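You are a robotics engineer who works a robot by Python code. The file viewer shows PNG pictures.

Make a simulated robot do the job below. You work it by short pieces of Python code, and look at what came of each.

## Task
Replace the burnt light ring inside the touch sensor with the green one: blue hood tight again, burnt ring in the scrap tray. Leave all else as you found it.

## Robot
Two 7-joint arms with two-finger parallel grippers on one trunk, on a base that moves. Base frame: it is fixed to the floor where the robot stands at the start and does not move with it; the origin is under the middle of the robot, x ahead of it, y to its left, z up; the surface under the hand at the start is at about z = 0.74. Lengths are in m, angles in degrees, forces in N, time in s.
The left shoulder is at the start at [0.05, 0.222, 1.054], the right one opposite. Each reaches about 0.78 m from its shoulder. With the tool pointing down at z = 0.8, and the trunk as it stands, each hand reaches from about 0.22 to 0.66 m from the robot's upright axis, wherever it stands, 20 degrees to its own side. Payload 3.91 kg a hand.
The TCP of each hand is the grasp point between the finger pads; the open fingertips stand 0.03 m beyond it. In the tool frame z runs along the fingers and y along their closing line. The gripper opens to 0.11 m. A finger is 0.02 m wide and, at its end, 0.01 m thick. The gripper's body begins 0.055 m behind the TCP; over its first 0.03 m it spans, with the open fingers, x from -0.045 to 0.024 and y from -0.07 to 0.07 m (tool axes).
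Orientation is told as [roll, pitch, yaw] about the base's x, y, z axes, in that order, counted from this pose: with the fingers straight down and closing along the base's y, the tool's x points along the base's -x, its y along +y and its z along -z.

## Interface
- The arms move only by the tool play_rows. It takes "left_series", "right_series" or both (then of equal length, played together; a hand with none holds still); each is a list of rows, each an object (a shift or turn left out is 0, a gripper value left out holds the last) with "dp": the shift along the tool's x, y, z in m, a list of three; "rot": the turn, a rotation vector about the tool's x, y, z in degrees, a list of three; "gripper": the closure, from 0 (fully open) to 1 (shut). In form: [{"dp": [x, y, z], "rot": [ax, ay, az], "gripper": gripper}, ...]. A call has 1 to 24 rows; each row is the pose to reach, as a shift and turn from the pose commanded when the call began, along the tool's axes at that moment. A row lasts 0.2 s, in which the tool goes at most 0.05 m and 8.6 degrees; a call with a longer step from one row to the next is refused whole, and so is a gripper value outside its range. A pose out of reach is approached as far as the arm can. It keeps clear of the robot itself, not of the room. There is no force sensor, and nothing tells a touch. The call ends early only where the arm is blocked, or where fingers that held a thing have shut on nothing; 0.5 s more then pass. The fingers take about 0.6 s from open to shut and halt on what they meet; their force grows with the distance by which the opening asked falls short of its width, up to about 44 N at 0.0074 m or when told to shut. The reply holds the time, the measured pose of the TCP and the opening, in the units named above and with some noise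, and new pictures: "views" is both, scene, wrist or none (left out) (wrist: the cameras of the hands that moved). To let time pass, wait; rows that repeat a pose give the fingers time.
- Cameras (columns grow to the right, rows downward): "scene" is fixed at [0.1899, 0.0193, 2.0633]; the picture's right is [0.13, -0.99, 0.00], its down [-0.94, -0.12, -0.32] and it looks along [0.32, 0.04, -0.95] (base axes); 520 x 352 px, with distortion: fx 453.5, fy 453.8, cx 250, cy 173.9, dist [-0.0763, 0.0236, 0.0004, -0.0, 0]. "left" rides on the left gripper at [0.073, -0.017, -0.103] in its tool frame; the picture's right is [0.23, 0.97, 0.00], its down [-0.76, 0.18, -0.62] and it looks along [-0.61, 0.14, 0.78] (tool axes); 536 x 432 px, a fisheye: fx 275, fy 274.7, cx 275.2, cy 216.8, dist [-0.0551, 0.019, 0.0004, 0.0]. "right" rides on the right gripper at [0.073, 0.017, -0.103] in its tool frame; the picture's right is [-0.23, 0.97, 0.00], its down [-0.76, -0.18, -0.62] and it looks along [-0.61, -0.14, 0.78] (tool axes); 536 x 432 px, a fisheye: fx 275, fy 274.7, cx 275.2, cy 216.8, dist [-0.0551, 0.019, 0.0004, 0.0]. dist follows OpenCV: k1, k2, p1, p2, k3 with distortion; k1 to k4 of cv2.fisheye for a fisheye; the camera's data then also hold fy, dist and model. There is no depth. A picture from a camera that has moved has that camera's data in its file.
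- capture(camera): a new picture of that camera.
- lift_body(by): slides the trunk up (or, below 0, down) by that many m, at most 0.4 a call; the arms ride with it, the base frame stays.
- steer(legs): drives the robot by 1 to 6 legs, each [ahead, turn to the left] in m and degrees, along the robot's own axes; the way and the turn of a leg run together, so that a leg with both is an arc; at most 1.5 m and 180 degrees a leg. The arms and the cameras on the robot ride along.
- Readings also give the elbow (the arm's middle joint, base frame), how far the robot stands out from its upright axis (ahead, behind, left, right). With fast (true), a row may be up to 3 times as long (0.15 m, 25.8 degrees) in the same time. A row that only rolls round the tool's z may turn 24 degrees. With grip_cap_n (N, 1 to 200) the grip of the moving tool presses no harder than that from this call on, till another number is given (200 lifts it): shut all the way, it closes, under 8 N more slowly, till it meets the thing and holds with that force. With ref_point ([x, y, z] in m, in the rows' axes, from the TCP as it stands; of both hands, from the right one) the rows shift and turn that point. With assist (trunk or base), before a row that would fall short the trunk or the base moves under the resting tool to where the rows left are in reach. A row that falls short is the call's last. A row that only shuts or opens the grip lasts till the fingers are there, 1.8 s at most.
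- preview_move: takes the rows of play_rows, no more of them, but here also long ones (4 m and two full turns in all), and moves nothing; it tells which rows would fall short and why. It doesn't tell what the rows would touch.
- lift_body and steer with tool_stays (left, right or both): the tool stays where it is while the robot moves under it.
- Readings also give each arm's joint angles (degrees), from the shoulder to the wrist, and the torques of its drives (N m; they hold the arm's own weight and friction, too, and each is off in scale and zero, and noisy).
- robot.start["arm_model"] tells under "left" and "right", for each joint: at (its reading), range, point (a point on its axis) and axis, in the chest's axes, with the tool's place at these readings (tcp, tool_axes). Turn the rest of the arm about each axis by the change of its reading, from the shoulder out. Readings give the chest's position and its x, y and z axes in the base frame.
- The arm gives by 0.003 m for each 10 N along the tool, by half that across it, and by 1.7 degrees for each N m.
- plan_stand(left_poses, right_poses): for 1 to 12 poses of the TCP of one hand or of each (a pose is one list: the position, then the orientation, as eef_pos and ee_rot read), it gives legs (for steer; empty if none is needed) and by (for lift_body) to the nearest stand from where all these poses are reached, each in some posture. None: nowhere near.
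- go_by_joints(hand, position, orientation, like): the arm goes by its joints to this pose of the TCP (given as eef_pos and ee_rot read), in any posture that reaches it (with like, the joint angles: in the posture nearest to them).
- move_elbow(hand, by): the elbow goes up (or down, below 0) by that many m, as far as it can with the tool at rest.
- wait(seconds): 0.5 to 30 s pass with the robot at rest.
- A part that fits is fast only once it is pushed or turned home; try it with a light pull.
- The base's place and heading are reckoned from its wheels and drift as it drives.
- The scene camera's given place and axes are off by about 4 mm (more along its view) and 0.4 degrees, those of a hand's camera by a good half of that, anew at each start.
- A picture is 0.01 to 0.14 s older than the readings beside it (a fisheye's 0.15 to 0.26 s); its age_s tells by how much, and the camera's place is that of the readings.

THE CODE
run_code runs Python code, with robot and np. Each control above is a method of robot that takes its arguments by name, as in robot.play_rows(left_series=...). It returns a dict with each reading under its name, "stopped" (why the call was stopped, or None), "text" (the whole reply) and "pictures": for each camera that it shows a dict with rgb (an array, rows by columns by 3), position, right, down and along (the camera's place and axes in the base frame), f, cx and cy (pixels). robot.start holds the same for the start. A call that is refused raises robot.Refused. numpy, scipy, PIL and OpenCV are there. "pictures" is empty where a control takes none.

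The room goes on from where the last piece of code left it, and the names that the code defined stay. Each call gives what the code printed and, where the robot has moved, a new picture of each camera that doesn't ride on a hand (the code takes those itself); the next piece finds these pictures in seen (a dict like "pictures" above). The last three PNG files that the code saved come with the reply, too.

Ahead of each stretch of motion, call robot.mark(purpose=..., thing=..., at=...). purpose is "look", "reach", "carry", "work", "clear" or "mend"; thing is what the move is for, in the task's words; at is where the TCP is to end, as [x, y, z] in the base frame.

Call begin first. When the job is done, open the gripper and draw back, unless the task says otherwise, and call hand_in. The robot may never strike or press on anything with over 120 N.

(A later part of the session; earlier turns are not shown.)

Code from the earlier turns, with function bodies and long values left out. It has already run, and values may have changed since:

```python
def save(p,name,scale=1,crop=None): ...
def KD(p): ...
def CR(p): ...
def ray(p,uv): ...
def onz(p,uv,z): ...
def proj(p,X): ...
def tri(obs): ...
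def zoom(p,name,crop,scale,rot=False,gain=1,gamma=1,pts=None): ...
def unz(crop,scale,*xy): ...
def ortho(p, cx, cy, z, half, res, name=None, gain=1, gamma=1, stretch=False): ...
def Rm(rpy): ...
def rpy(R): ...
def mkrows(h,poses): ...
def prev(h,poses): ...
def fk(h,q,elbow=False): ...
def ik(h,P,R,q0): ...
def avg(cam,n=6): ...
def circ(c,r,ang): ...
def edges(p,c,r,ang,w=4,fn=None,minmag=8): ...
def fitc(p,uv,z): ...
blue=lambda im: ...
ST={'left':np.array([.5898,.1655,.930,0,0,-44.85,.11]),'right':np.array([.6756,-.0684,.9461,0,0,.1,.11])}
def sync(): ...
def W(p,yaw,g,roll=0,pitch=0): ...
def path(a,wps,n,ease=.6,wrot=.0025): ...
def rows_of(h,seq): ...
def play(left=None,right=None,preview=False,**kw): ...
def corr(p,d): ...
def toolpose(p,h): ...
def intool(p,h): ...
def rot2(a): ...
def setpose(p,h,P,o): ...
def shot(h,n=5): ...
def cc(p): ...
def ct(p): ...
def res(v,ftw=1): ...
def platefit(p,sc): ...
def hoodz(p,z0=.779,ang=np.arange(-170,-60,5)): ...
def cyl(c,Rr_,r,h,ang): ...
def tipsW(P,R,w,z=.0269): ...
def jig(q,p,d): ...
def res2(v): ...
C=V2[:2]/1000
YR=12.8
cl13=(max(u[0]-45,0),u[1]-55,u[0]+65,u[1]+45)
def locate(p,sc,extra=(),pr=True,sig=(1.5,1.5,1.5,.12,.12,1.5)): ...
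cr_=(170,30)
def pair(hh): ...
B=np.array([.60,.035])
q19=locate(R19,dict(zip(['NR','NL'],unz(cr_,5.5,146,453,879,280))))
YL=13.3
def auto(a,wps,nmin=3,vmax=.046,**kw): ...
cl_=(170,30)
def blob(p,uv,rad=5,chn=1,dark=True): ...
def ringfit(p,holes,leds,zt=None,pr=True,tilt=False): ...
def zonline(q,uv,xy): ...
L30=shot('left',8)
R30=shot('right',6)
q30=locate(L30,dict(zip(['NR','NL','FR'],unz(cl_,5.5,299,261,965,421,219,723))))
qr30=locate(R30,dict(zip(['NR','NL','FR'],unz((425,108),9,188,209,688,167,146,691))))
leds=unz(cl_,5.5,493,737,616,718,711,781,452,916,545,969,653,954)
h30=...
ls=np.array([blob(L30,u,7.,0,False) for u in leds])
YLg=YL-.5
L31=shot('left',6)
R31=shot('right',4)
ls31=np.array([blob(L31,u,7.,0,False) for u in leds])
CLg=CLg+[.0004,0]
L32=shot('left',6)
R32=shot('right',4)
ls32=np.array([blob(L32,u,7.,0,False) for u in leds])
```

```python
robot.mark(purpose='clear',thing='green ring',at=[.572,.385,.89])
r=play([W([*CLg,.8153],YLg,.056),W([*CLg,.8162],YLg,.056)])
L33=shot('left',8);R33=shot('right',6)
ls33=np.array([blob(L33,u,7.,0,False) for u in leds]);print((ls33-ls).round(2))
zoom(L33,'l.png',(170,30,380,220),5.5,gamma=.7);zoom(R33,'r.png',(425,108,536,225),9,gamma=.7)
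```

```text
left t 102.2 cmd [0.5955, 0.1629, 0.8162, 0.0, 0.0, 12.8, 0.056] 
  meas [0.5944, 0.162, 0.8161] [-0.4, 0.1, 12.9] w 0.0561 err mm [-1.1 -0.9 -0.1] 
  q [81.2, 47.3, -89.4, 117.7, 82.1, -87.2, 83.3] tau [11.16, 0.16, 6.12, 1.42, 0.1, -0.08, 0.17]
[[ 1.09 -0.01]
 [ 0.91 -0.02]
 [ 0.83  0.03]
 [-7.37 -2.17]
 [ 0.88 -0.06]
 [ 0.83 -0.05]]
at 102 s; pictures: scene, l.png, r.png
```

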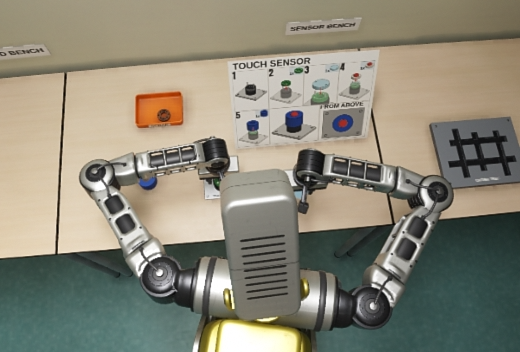

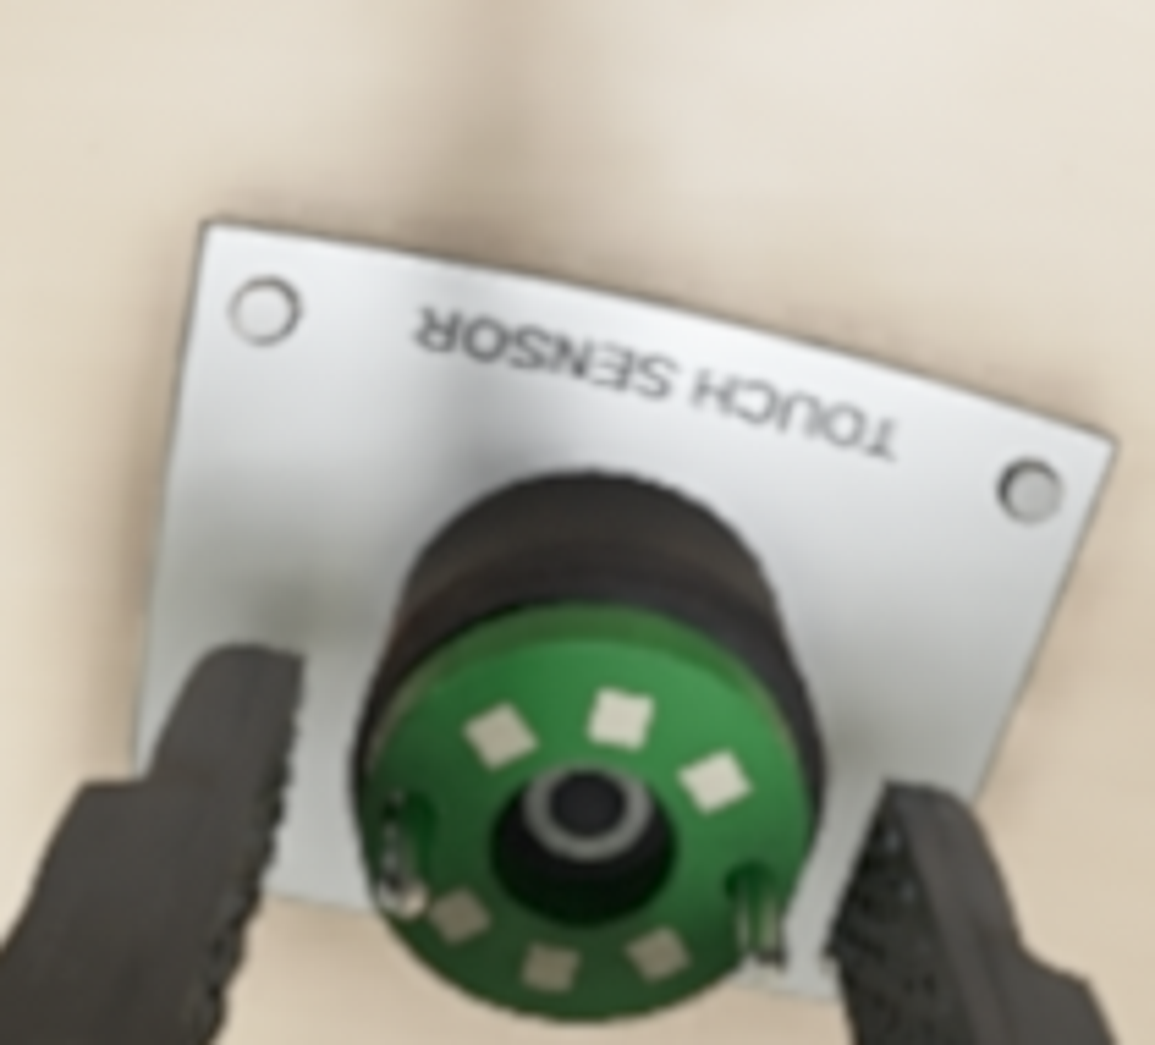

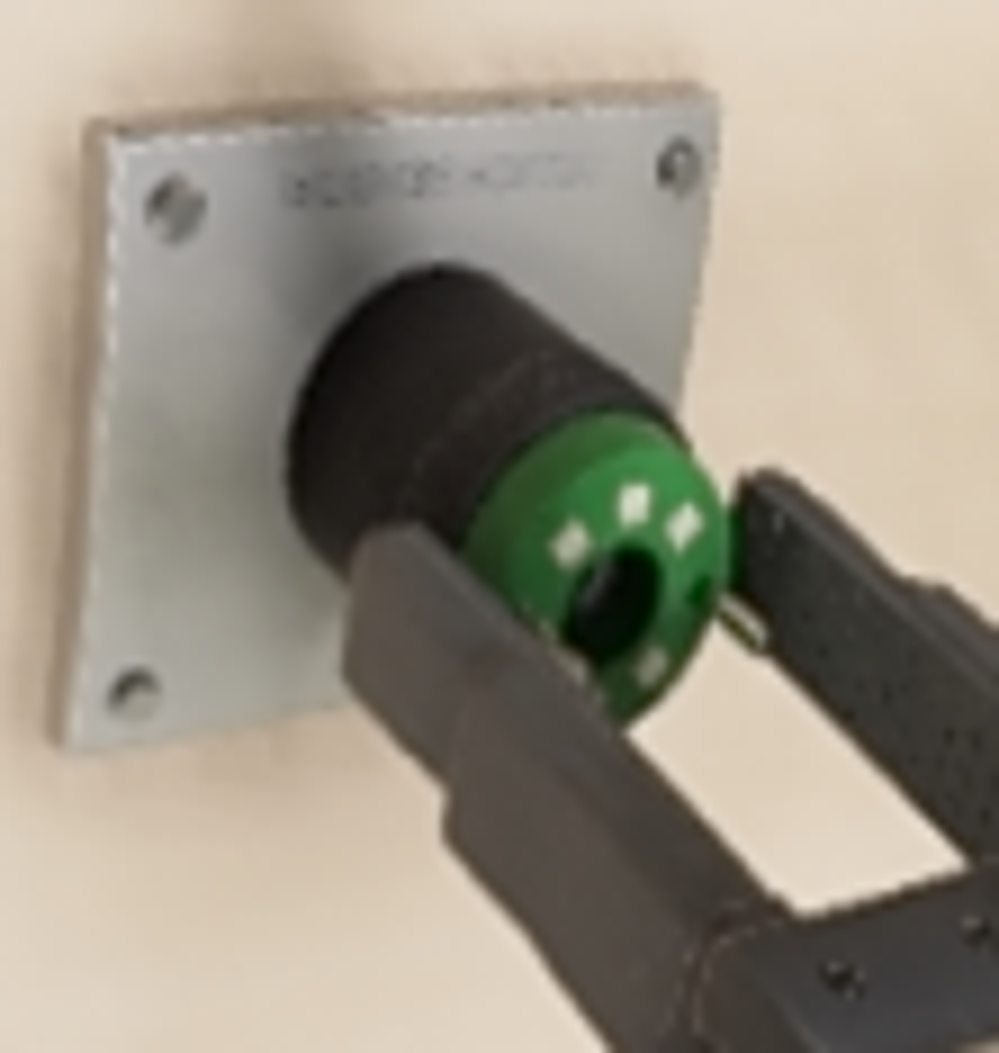

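```python
q33=locate(L33,dict(zip(['NR','NL'],unz(cl_,5.5,265,311,1029,490))))
qr33=locate(R33,dict(zip(['NR','NL','FR'],unz((425,108),9,175,210,678,168,134,693))))
zz=[]
for i,u in zip([0,1,2,5],unz((425,108),9,568,544,633,503,684,526,650,666)):
    X,e=tri([(q33,ls33[i]),(qr33,u)]);print((X*1000).round(1),e);zz.append(X[2])
hd=unz(cr_,5.5,405,864,748,796);a=onz(q19,hd,.806);pair(a)
DT=(a-q19['tp'])@q19['tR'];print('disc holes in tool',DT*1000)
if np.mean(zz)<.7982:
    robot.mark(purpose='carry',thing='clear disc of the touch sensor',at=[*C,.826])
    lp=path(ST['left'],[W([*CLg,.85],YLg,.058),W([.592,.21,.88],8,.06),W([.572,.385,.89],-15,.06)],12,ease=.8,wrot=.001)
    CRd=np.array([.5935,.1623])
    rp=[ST['right']]*4+path(ST['right'],[W([.592,.14,.88],YR,0),W([*CRd,.862],YR,0)],11,ease=.8)
    rp+=path(rp[-1],[W([*CRd,.846],YR,0)],3,ease=.5)
    r=play(lp,rp)
    R34=shot('right',8);L34=shot('left',5)
    zoom(R34,'r.png',(170,30,380,220),5.5,gamma=.8);zoom(L34,'l.png',cl13,10,gamma=.7)
```

```text
true [594.17 161.94 815.81] [-0.4  0.1 13.2] res px [ 0.    0.   -0.   -0.01]
true [566.01 -68.64 891.92] [ 0.11  0.06 12.77] res px [ 0.01 -0.09 -0.01 -0.04 -0.    0.17]
[587.4 150.3 797.1] [array([-0.1,  0.3]), array([ 0. , -0.2])]
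[580.8 159.1 797.5] [array([-0.1,  0.2]), array([ 0. , -0.1])]
[582.4 169.5 798.1] [array([-0.1,  0.3]), array([ 0. , -0.1])]
[602.2 174.2 797.5] [array([-0.1,  0.2]), array([-0. , -0.1])]
centre [594.35 163.21 806.  ] gap 32.96 yaw 12.7
disc holes in tool [[ -0.75698558 -16.29329703  20.13601581]
 [ -0.82978265  16.663246    20.25211706]]
left t 106.2 cmd [0.572, 0.385, 0.89, 0.0, 0.0, -15.0, 0.06] 
  meas [0.5714, 0.3842, 0.8891] [0.0, 0.1, -14.9] w 0.0588 err mm [-0.6 -0.8 -0.9] 
  q [84.4, 83.9, -78.9, 115.1, 91.9, -95.4, 16.4] tau [7.2, 1.07, 5.87, 0.56, 0.05, -0.01, 0.1]
right t 106.2 cmd [0.5935, 0.1623, 0.846, 0.0, 0.0, 12.8, 0.0] 
  meas [0.5932, 0.1617, 0.8452] [0.0, 0.1, 12.8] w 0.0417 err mm [-0.3 -0.6 -0.8] 
  q [87.5, -15.5, -90.9, 69.1, -92.0, 88.8, -107.9] tau [9.7, 0.04, 5.73, -0.41, 0.01, 0.01, 0.16]
at 106 s; pictures: scene, r.png, l.png
```

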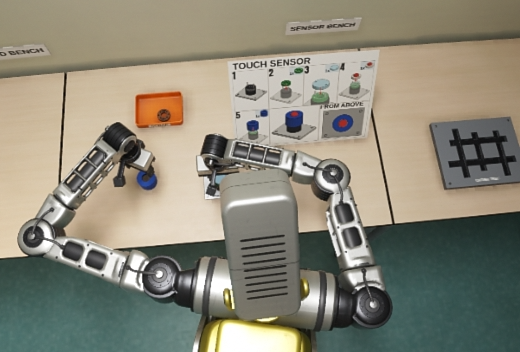

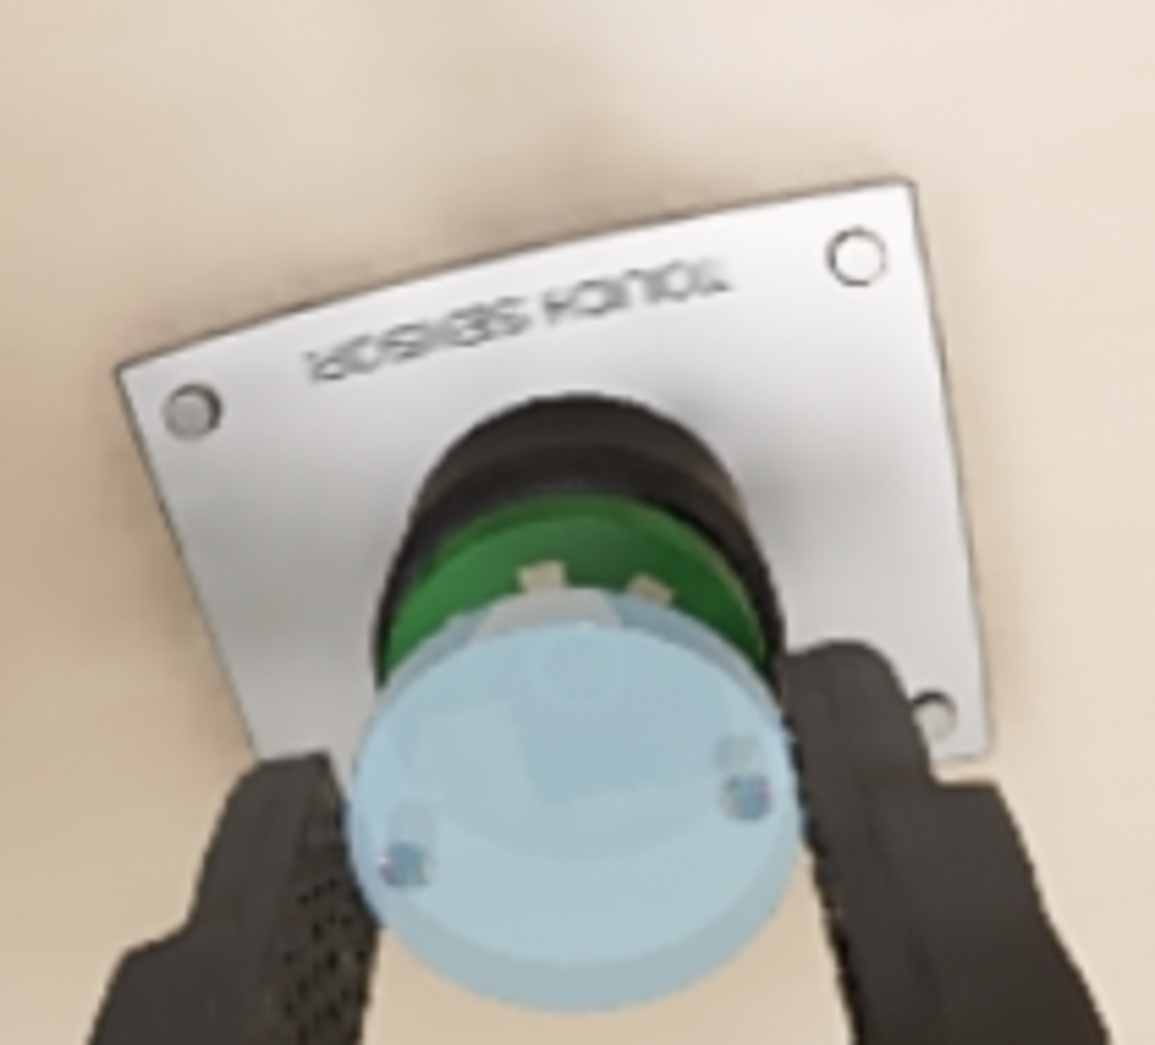

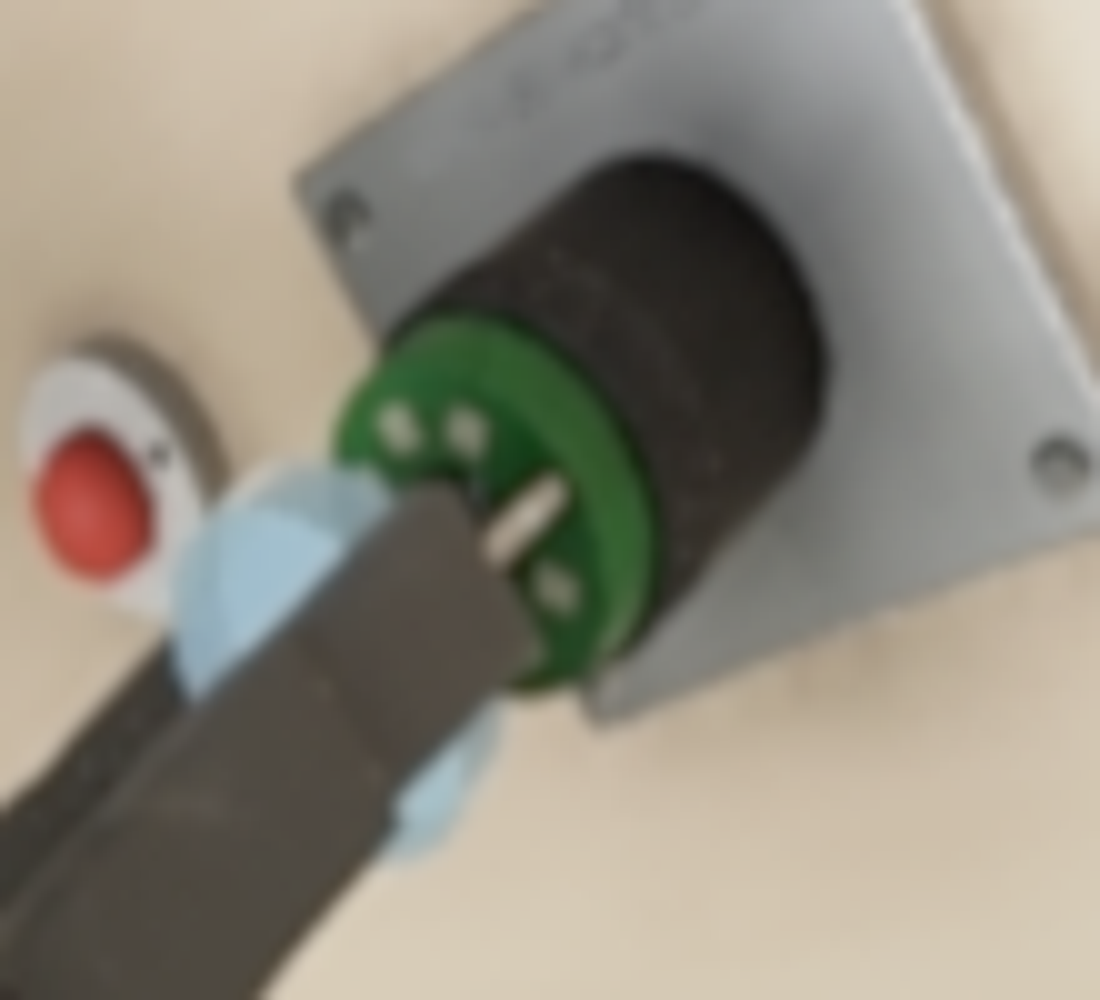

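```python
q34=locate(R34,dict(zip(['NR','NL','FL'],unz(cr_,5.5,192,410,857,257,932,714))))
a=q34['tp']+DT@q34['tR'].T;pair(a)
d=np.array([.5947,.16265])-a.mean(0)[:2];print(d)
CRd=CRd+np.clip(d,-.0015,.0015);YRd=YR+.25
r=play(None,path(ST['right'],[W([*CRd,.8425],YRd,0),W([*CRd,.835],YRd,0)],6,ease=.5,wrot=.001))
R35=shot('right',6);L35=shot('left',4)
zoom(R35,'r.png',(170,30,380,220),5.5,gamma=.8);zoom(L35,'l.png',cl13,10,gamma=.7)
```

```text
true [593.27 162.07 846.78] [ 0.02  0.07 12.83] res px [ 0.09  0.06 -0.01 -0.23 -0.08  0.19]
centre [593.98 162.43 826.58] gap 32.96 yaw 12.71
[0.00071936 0.00022122]
right t 107.6 cmd [0.5942, 0.1625, 0.835, 0.0, 0.0, 13.05, 0.0] 
  meas [0.593, 0.1624, 0.835] [0.2, 0.2, 13.3] w 0.0417 err mm [-1.2 -0.1  0. ] 
  q [86.5, -15.6, -91.9, 68.7, -92.7, 87.8, -108.6] tau [8.95, -0.88, 5.46, -0.59, -0.06, 0.03, 0.07]
at 108 s; pictures: scene, r.png, l.png
```

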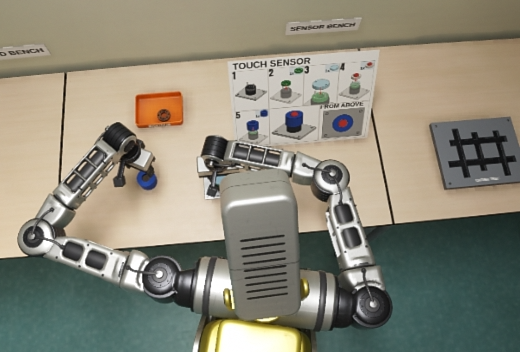

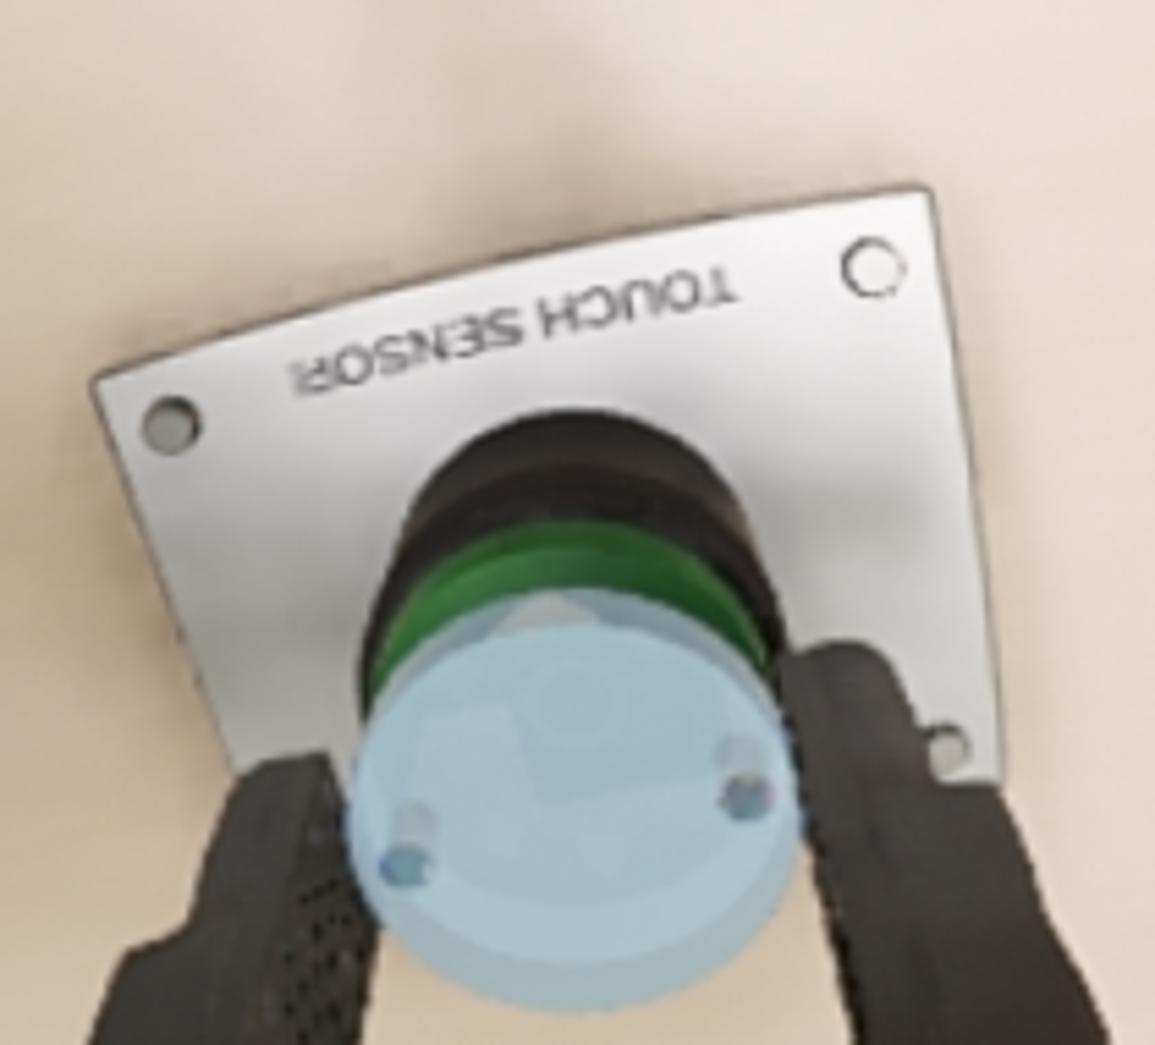

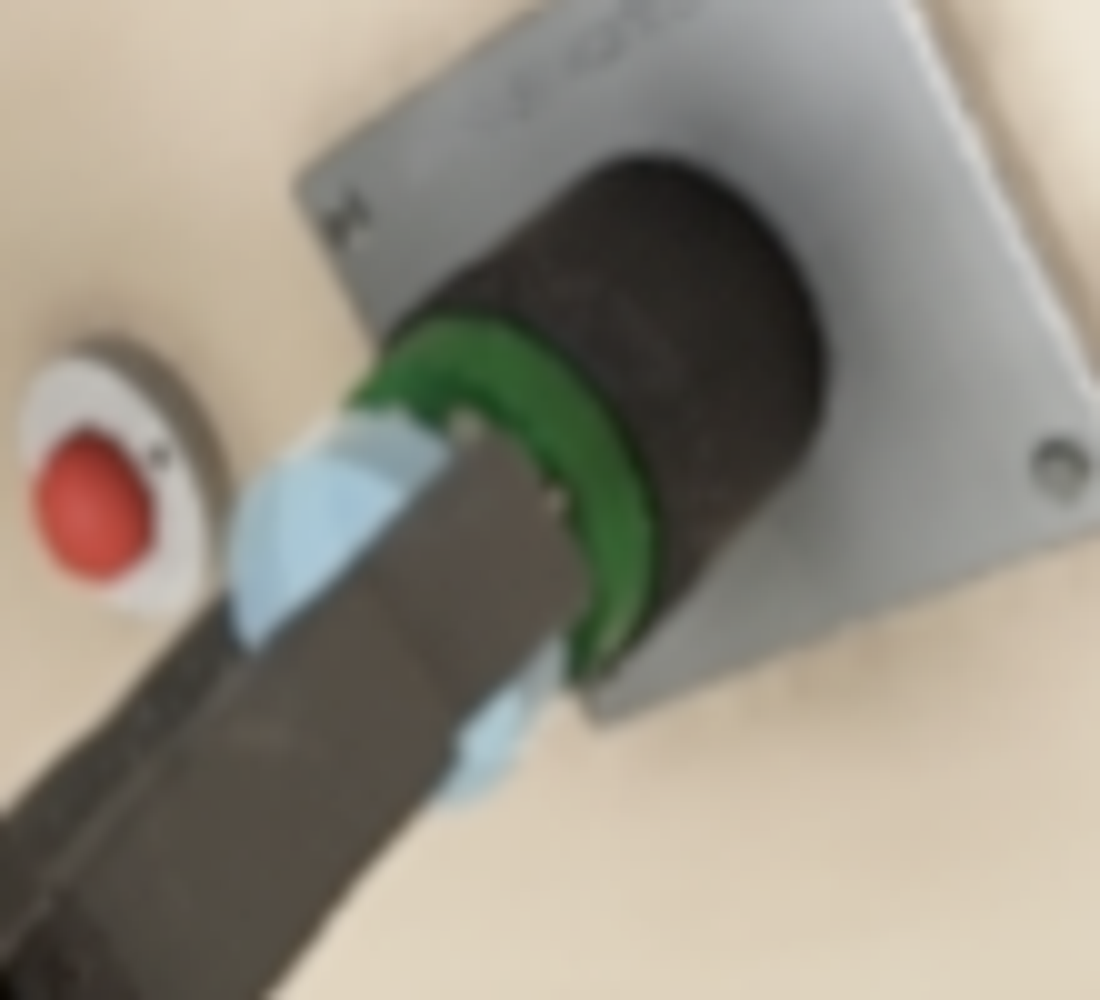

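```python
q35=locate(R35,dict(zip(['NR','NL','FL'],unz(cr_,5.5,171,425,873,267,945,749))))
pair(q35['tp']+DT@q35['tR'].T)
r=play(None,path(ST['right'],[W([*CRd,.8256],YRd,0)],4,ease=.6))
if r['right_joint torques'][2]>3.8 and r['right_eef_pos'][2]<.8285:
    r=play(None,[W([*CRd,.8256],YRd,.054)])
R36=shot('right',6);L36=shot('left',4)
zoom(R36,'r.png',(170,30,380,220),5.5,gamma=.8);zoom(L36,'l.png',cl13,10,gamma=.7)
```

```text
true [594.17 162.09 835.57] [ 0.18  0.2  13.28] res px [ 0.01  0.07  0.07 -0.07 -0.09  0.01]
centre [594.82 162.5  815.38] gap 32.96 yaw 13.16
right t 108.6 cmd [0.5942, 0.1625, 0.8256, 0.0, 0.0, 13.05, 0.0] 
  meas [0.593, 0.1627, 0.8274] [0.1, 0.3, 13.2] w 0.0417 err mm [-1.2  0.2  1.8] 
  q [85.6, -15.9, -92.6, 68.1, -93.2, 87.1, -108.9] tau [8.34, -0.41, 3.77, -0.93, -0.44, -0.42, 0.01]
at 109 s; pictures: scene, r.png, l.png
```

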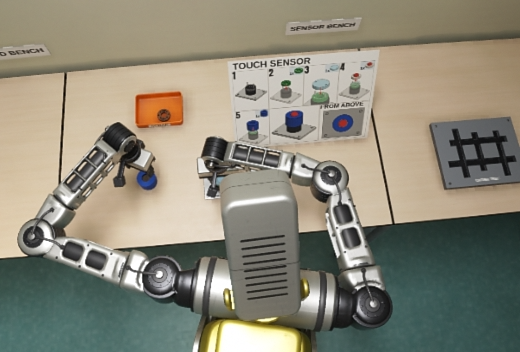

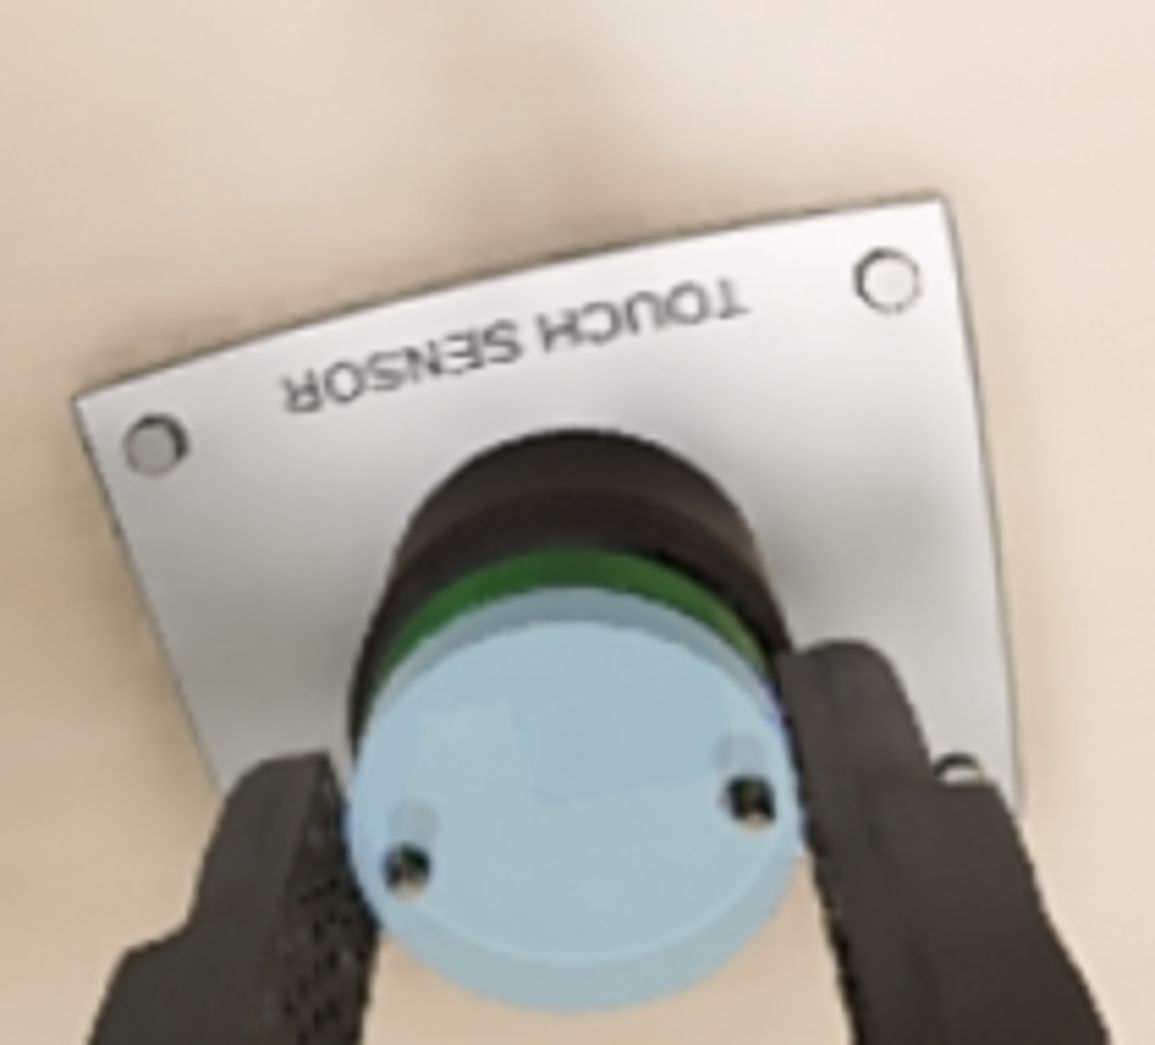

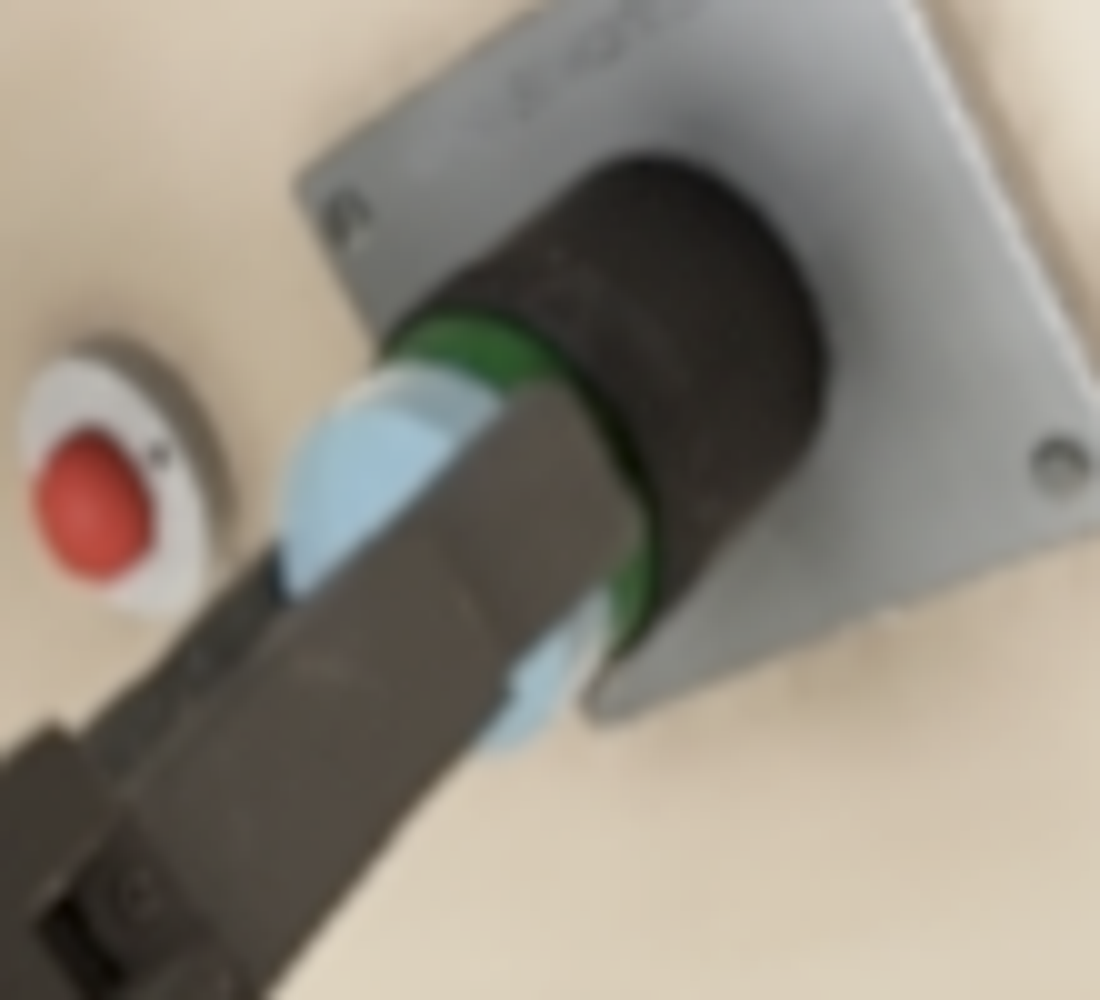

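```python
q36=locate(R36,dict(zip(['NR','NL'],unz(cr_,5.5,155,444,887,280))))
robot.mark(purpose='reach',thing='red button of the touch sensor',at=[*B,.772])
b=W([*CRd,.8256],YRd,.054)
Bp=B+[-.001,0]
rp=[b]+path(b,[W([*CRd,.852],YRd,.054),W([.596,.125,.86],YR,.054),W([.599,.05,.835],YR,.054),W([*Bp,.80],YR,.054)],12,ease=.7)
rp+=path(rp[-1],[W([*Bp,.7718],YR,.053)],5,ease=.7)
r=play(None,rp)
R37=shot('right',6);L37=shot('left',6)
zoom(R37,'r.png',(170,30,380,220),5.5,gamma=.7);zoom(L37,'l.png',cl13,10,gamma=.7);zoom(R37,'r2.png',(385,95,536,270),7,gamma=.8)
```

```text
true [594.06 162.25 827.16] [ 0.09  0.29 13.39] res px [ 0.01  0.   -0.01  0.01]
right t 112.9 cmd [0.599, 0.035, 0.7718, 0.0, 0.0, 12.8, 0.053] 
  meas [0.5994, 0.035, 0.7716] [0.1, 0.3, 13.3] w 0.0538 err mm [ 0.4  0.  -0.2] 
  q [81.0, 8.6, -97.4, 93.1, -99.2, 81.8, -107.3] tau [10.34, -0.47, 5.57, 0.17, 0.12, 0.05, 0.09]
at 113 s; pictures: scene, r.png, l.png, r2.png
```

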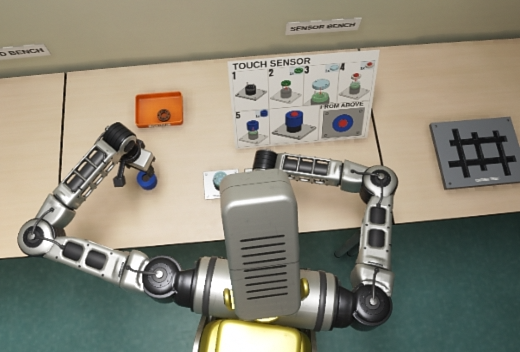

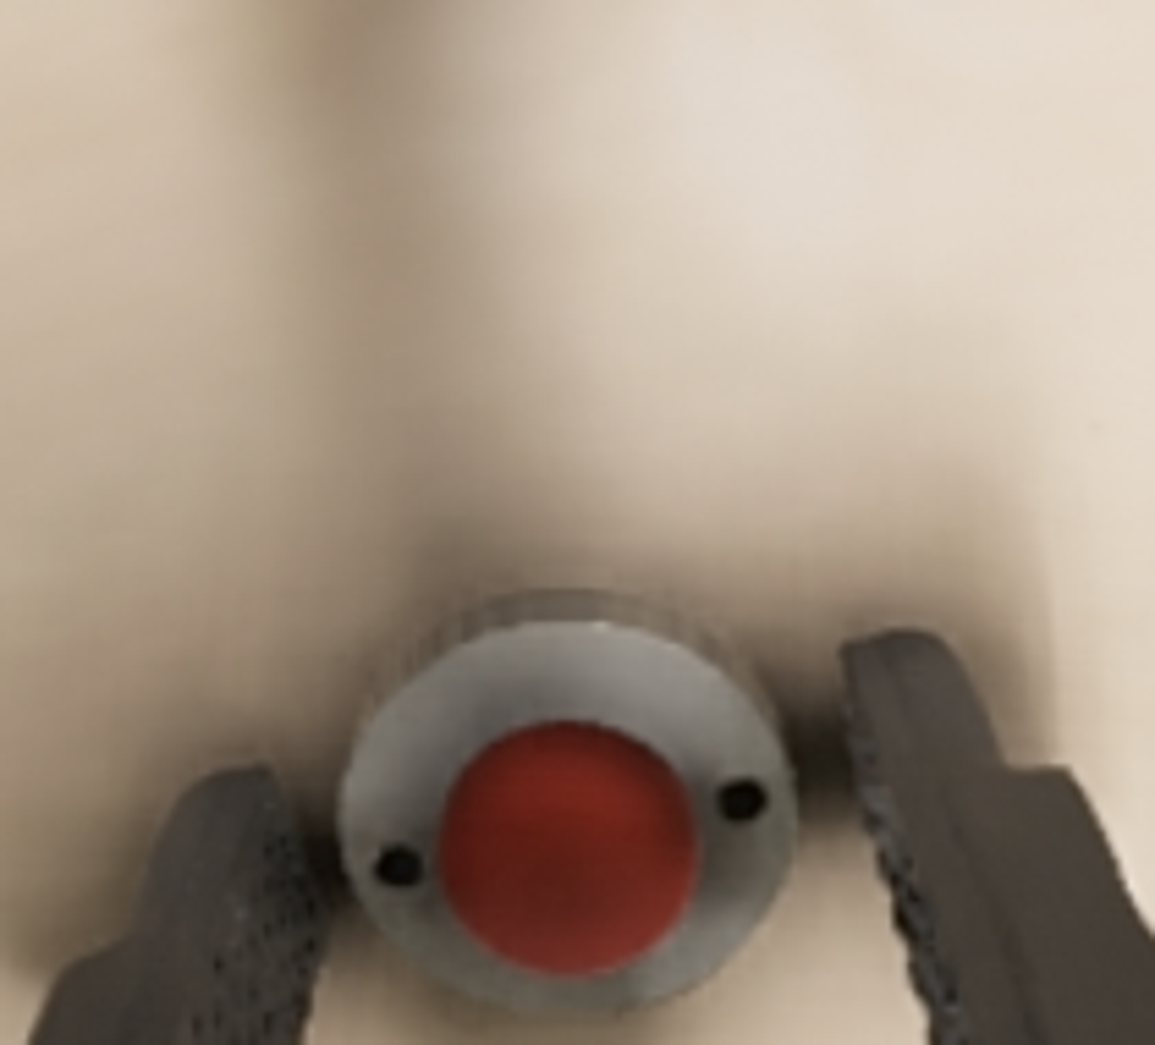

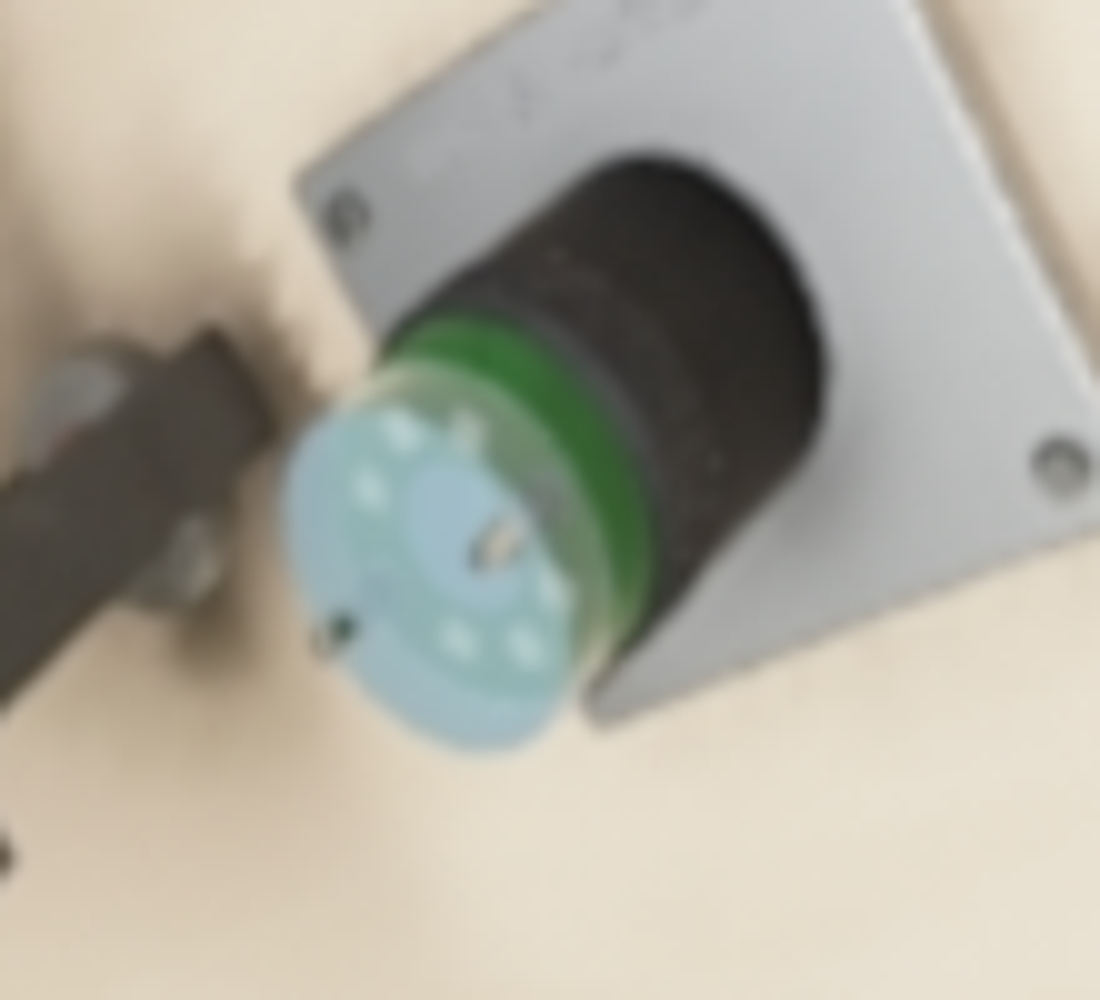

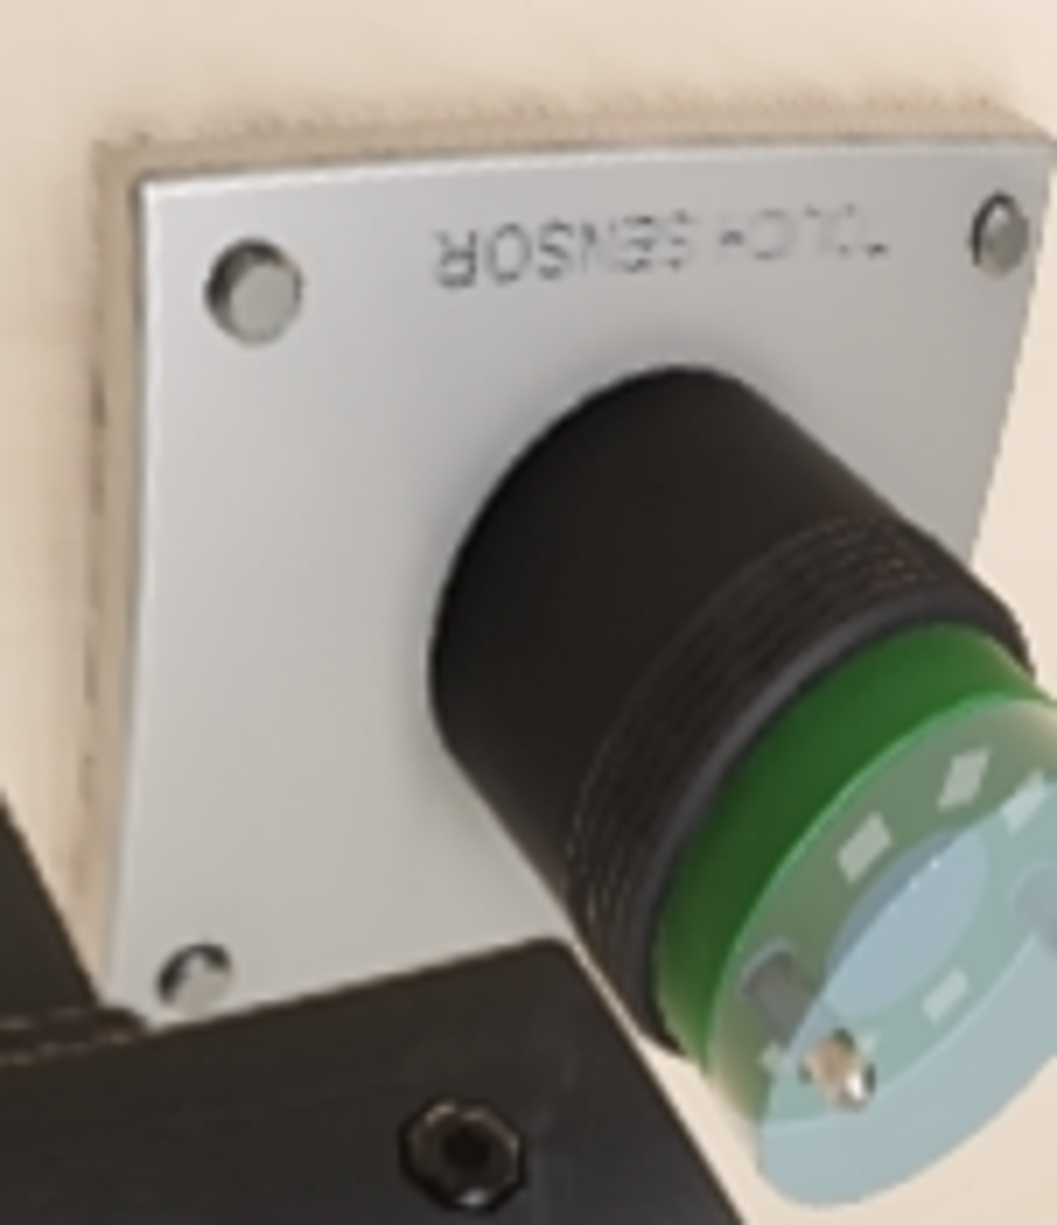

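```python
q37=locate(R37,dict(zip(['NR','NL','FR'],unz((385,95),7,254,290,1000,235,196,980))))
robot.mark(purpose='carry',thing='red button of the touch sensor',at=[*C,.835])
a=W([*Bp,.7718],YR,0);CRb=np.array([.5942,.163])
rp=[a]+path(a,[W([*Bp,.80],YR,0),W([.598,.06,.848],YR,0),W([.595,.145,.866],YR,0),W([*CRb,.858],YR,0)],12,ease=.7)
rp+=path(rp[-1],[W([*CRb,.845],YR,0)],3,ease=.5)
r=play(None,rp)
R38=shot('right',8);L38=shot('left',6)
zoom(R38,'r.png',(170,30,380,220),5.5,gamma=.8);zoom(L38,'l.png',cl13,10,gamma=.7)
```

```text
true [600.37  35.16 771.61] [ 0.09  0.33 13.33] res px [ 0.05  0.08  0.02 -0.05 -0.07 -0.04]
right t 117.1 cmd [0.5942, 0.163, 0.845, 0.0, 0.0, 12.8, 0.0] 
  meas [0.5945, 0.1639, 0.8438] [0.1, 0.2, 12.9] w 0.0418 err mm [ 0.3  0.9 -1.2] 
  q [87.7, -15.9, -91.5, 68.2, -91.5, 88.4, -108.5] tau [9.31, 0.39, 5.06, -0.09, -0.06, -0.04, 0.06]
at 117 s; pictures: scene, r.png, l.png
```

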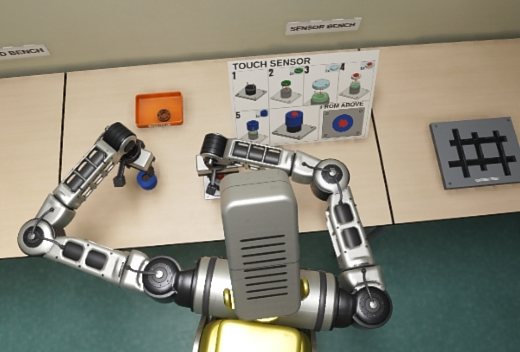

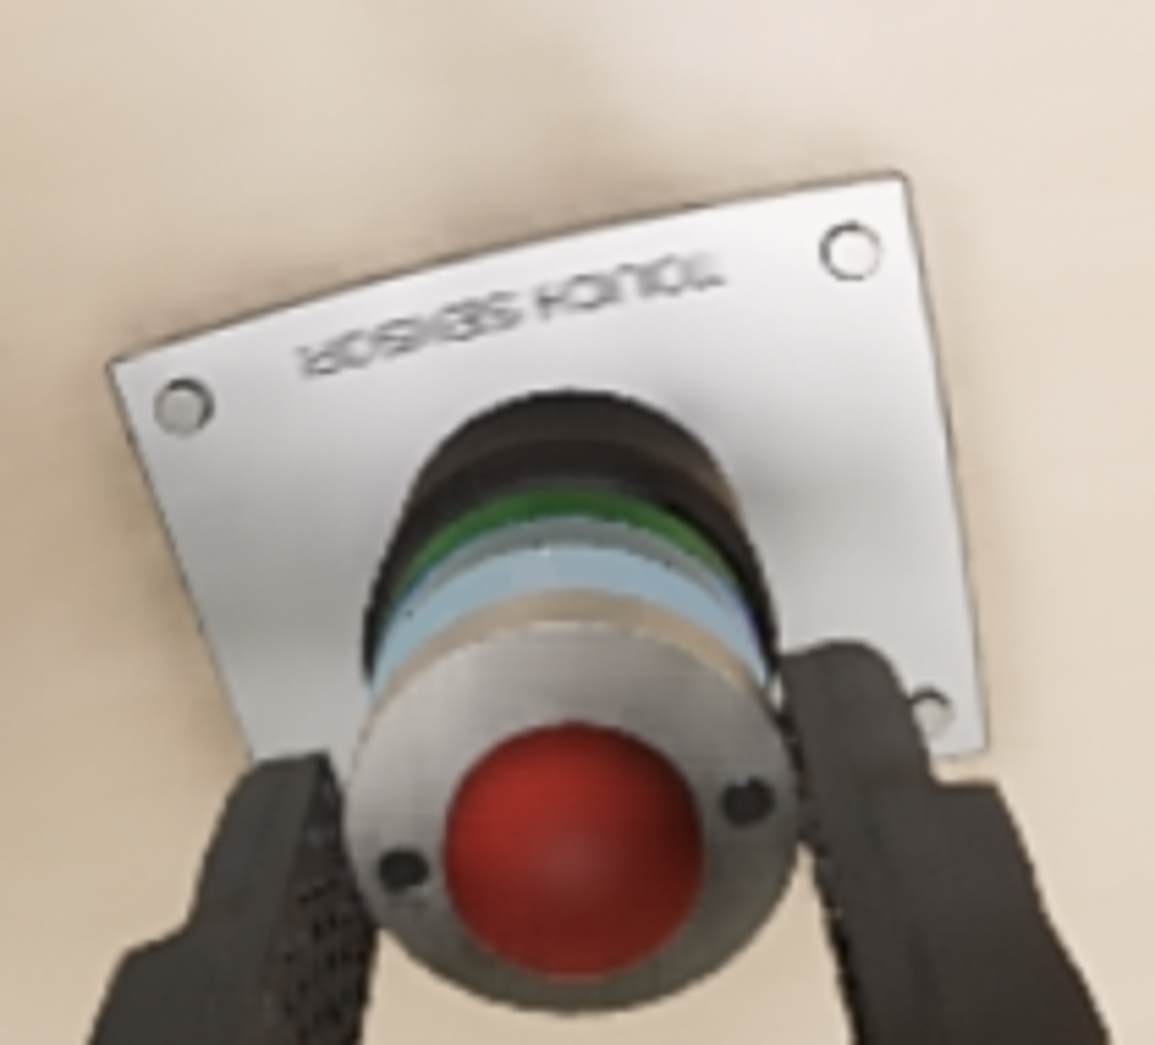

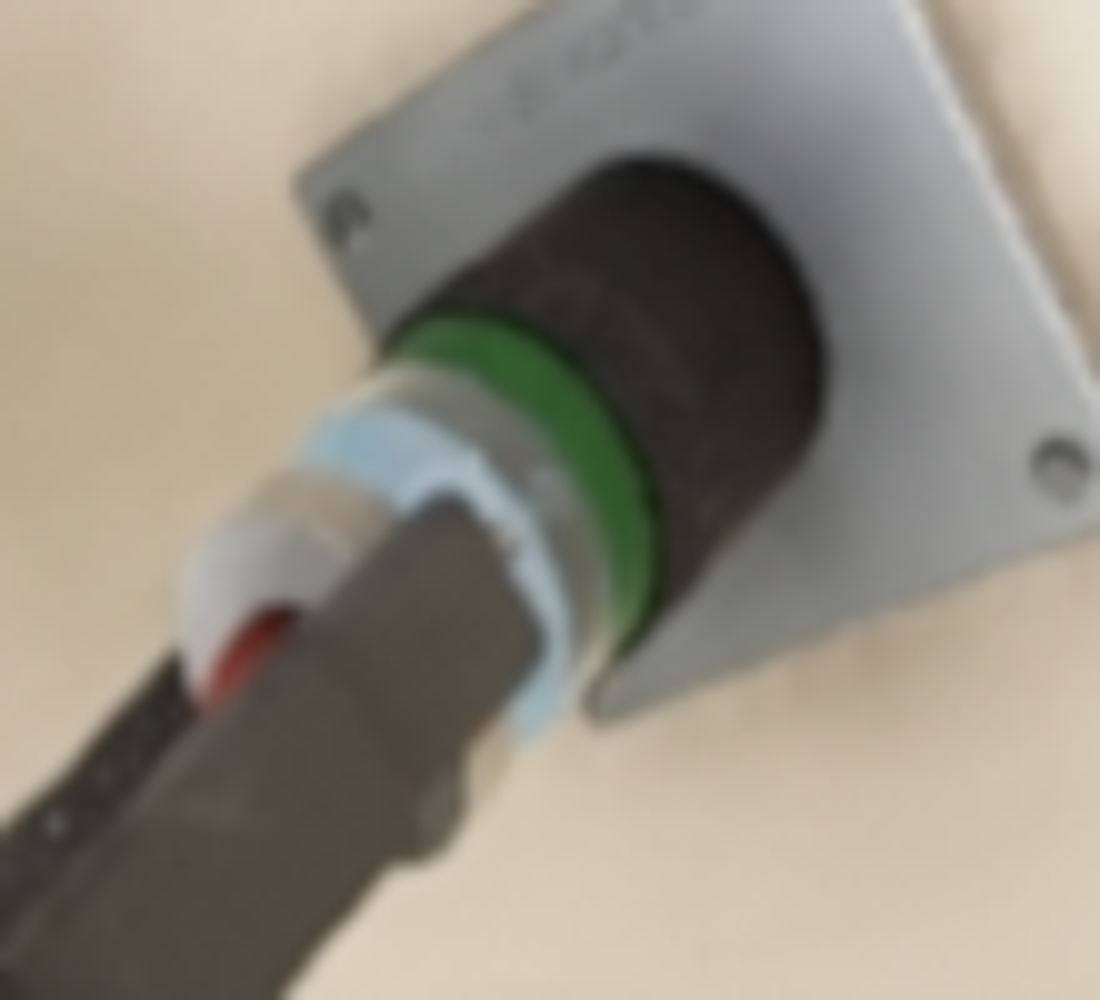

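```python
q38=locate(R38,dict(zip(['NR','NL','FL'],unz(cr_,5.5,184,406,850,251,927,710))))
hb=unz(cr_,5.5,403,869,747,800)
BT=onz(ct(R38),hb,.0196);print(BT*1000)
a=q38['tp']+BT@q38['tR'].T;pair(a)
d=np.array([.5947,.16255])-a.mean(0)[:2];print(d)
CRb=CRb+np.clip(d,-.0015,.0015);YRb=YR+.1
r=play(None,path(ST['right'],[W([*CRb,.8425],YRb,0),W([*CRb,.8342],YRb,0)],7,ease=.5,wrot=.001))
R39=shot('right',6);L39=shot('left',4)
zoom(R39,'r.png',(170,30,380,220),5.5,gamma=.8);zoom(L39,'l.png',cl13,10,gamma=.7)
```

```text
true [594.29 162.94 846.36] [ 0.1   0.17 12.8 ] res px [ 0.06  0.06  0.02 -0.25 -0.09  0.2 ]
[[ -0.93734429 -16.49309371  19.6       ]
 [ -0.84905112  16.50406145  19.6       ]]
centre [595.09 163.16 826.76] gap 33.0 yaw 12.96
[-0.00039067 -0.00061051]
right t 118.8 cmd [0.5938, 0.1624, 0.8342, 0.0, 0.0, 12.9, 0.0] 
  meas [0.5923, 0.1625, 0.8343] [0.1, 0.1, 12.9] w 0.0418 err mm [-1.5  0.1  0.1] 
  q [86.8, -15.8, -92.4, 68.5, -92.2, 87.5, -108.2] tau [8.3, -0.13, 5.04, -0.72, 0.06, -0.09, 0.05]
at 119 s; pictures: scene, r.png, l.png
```

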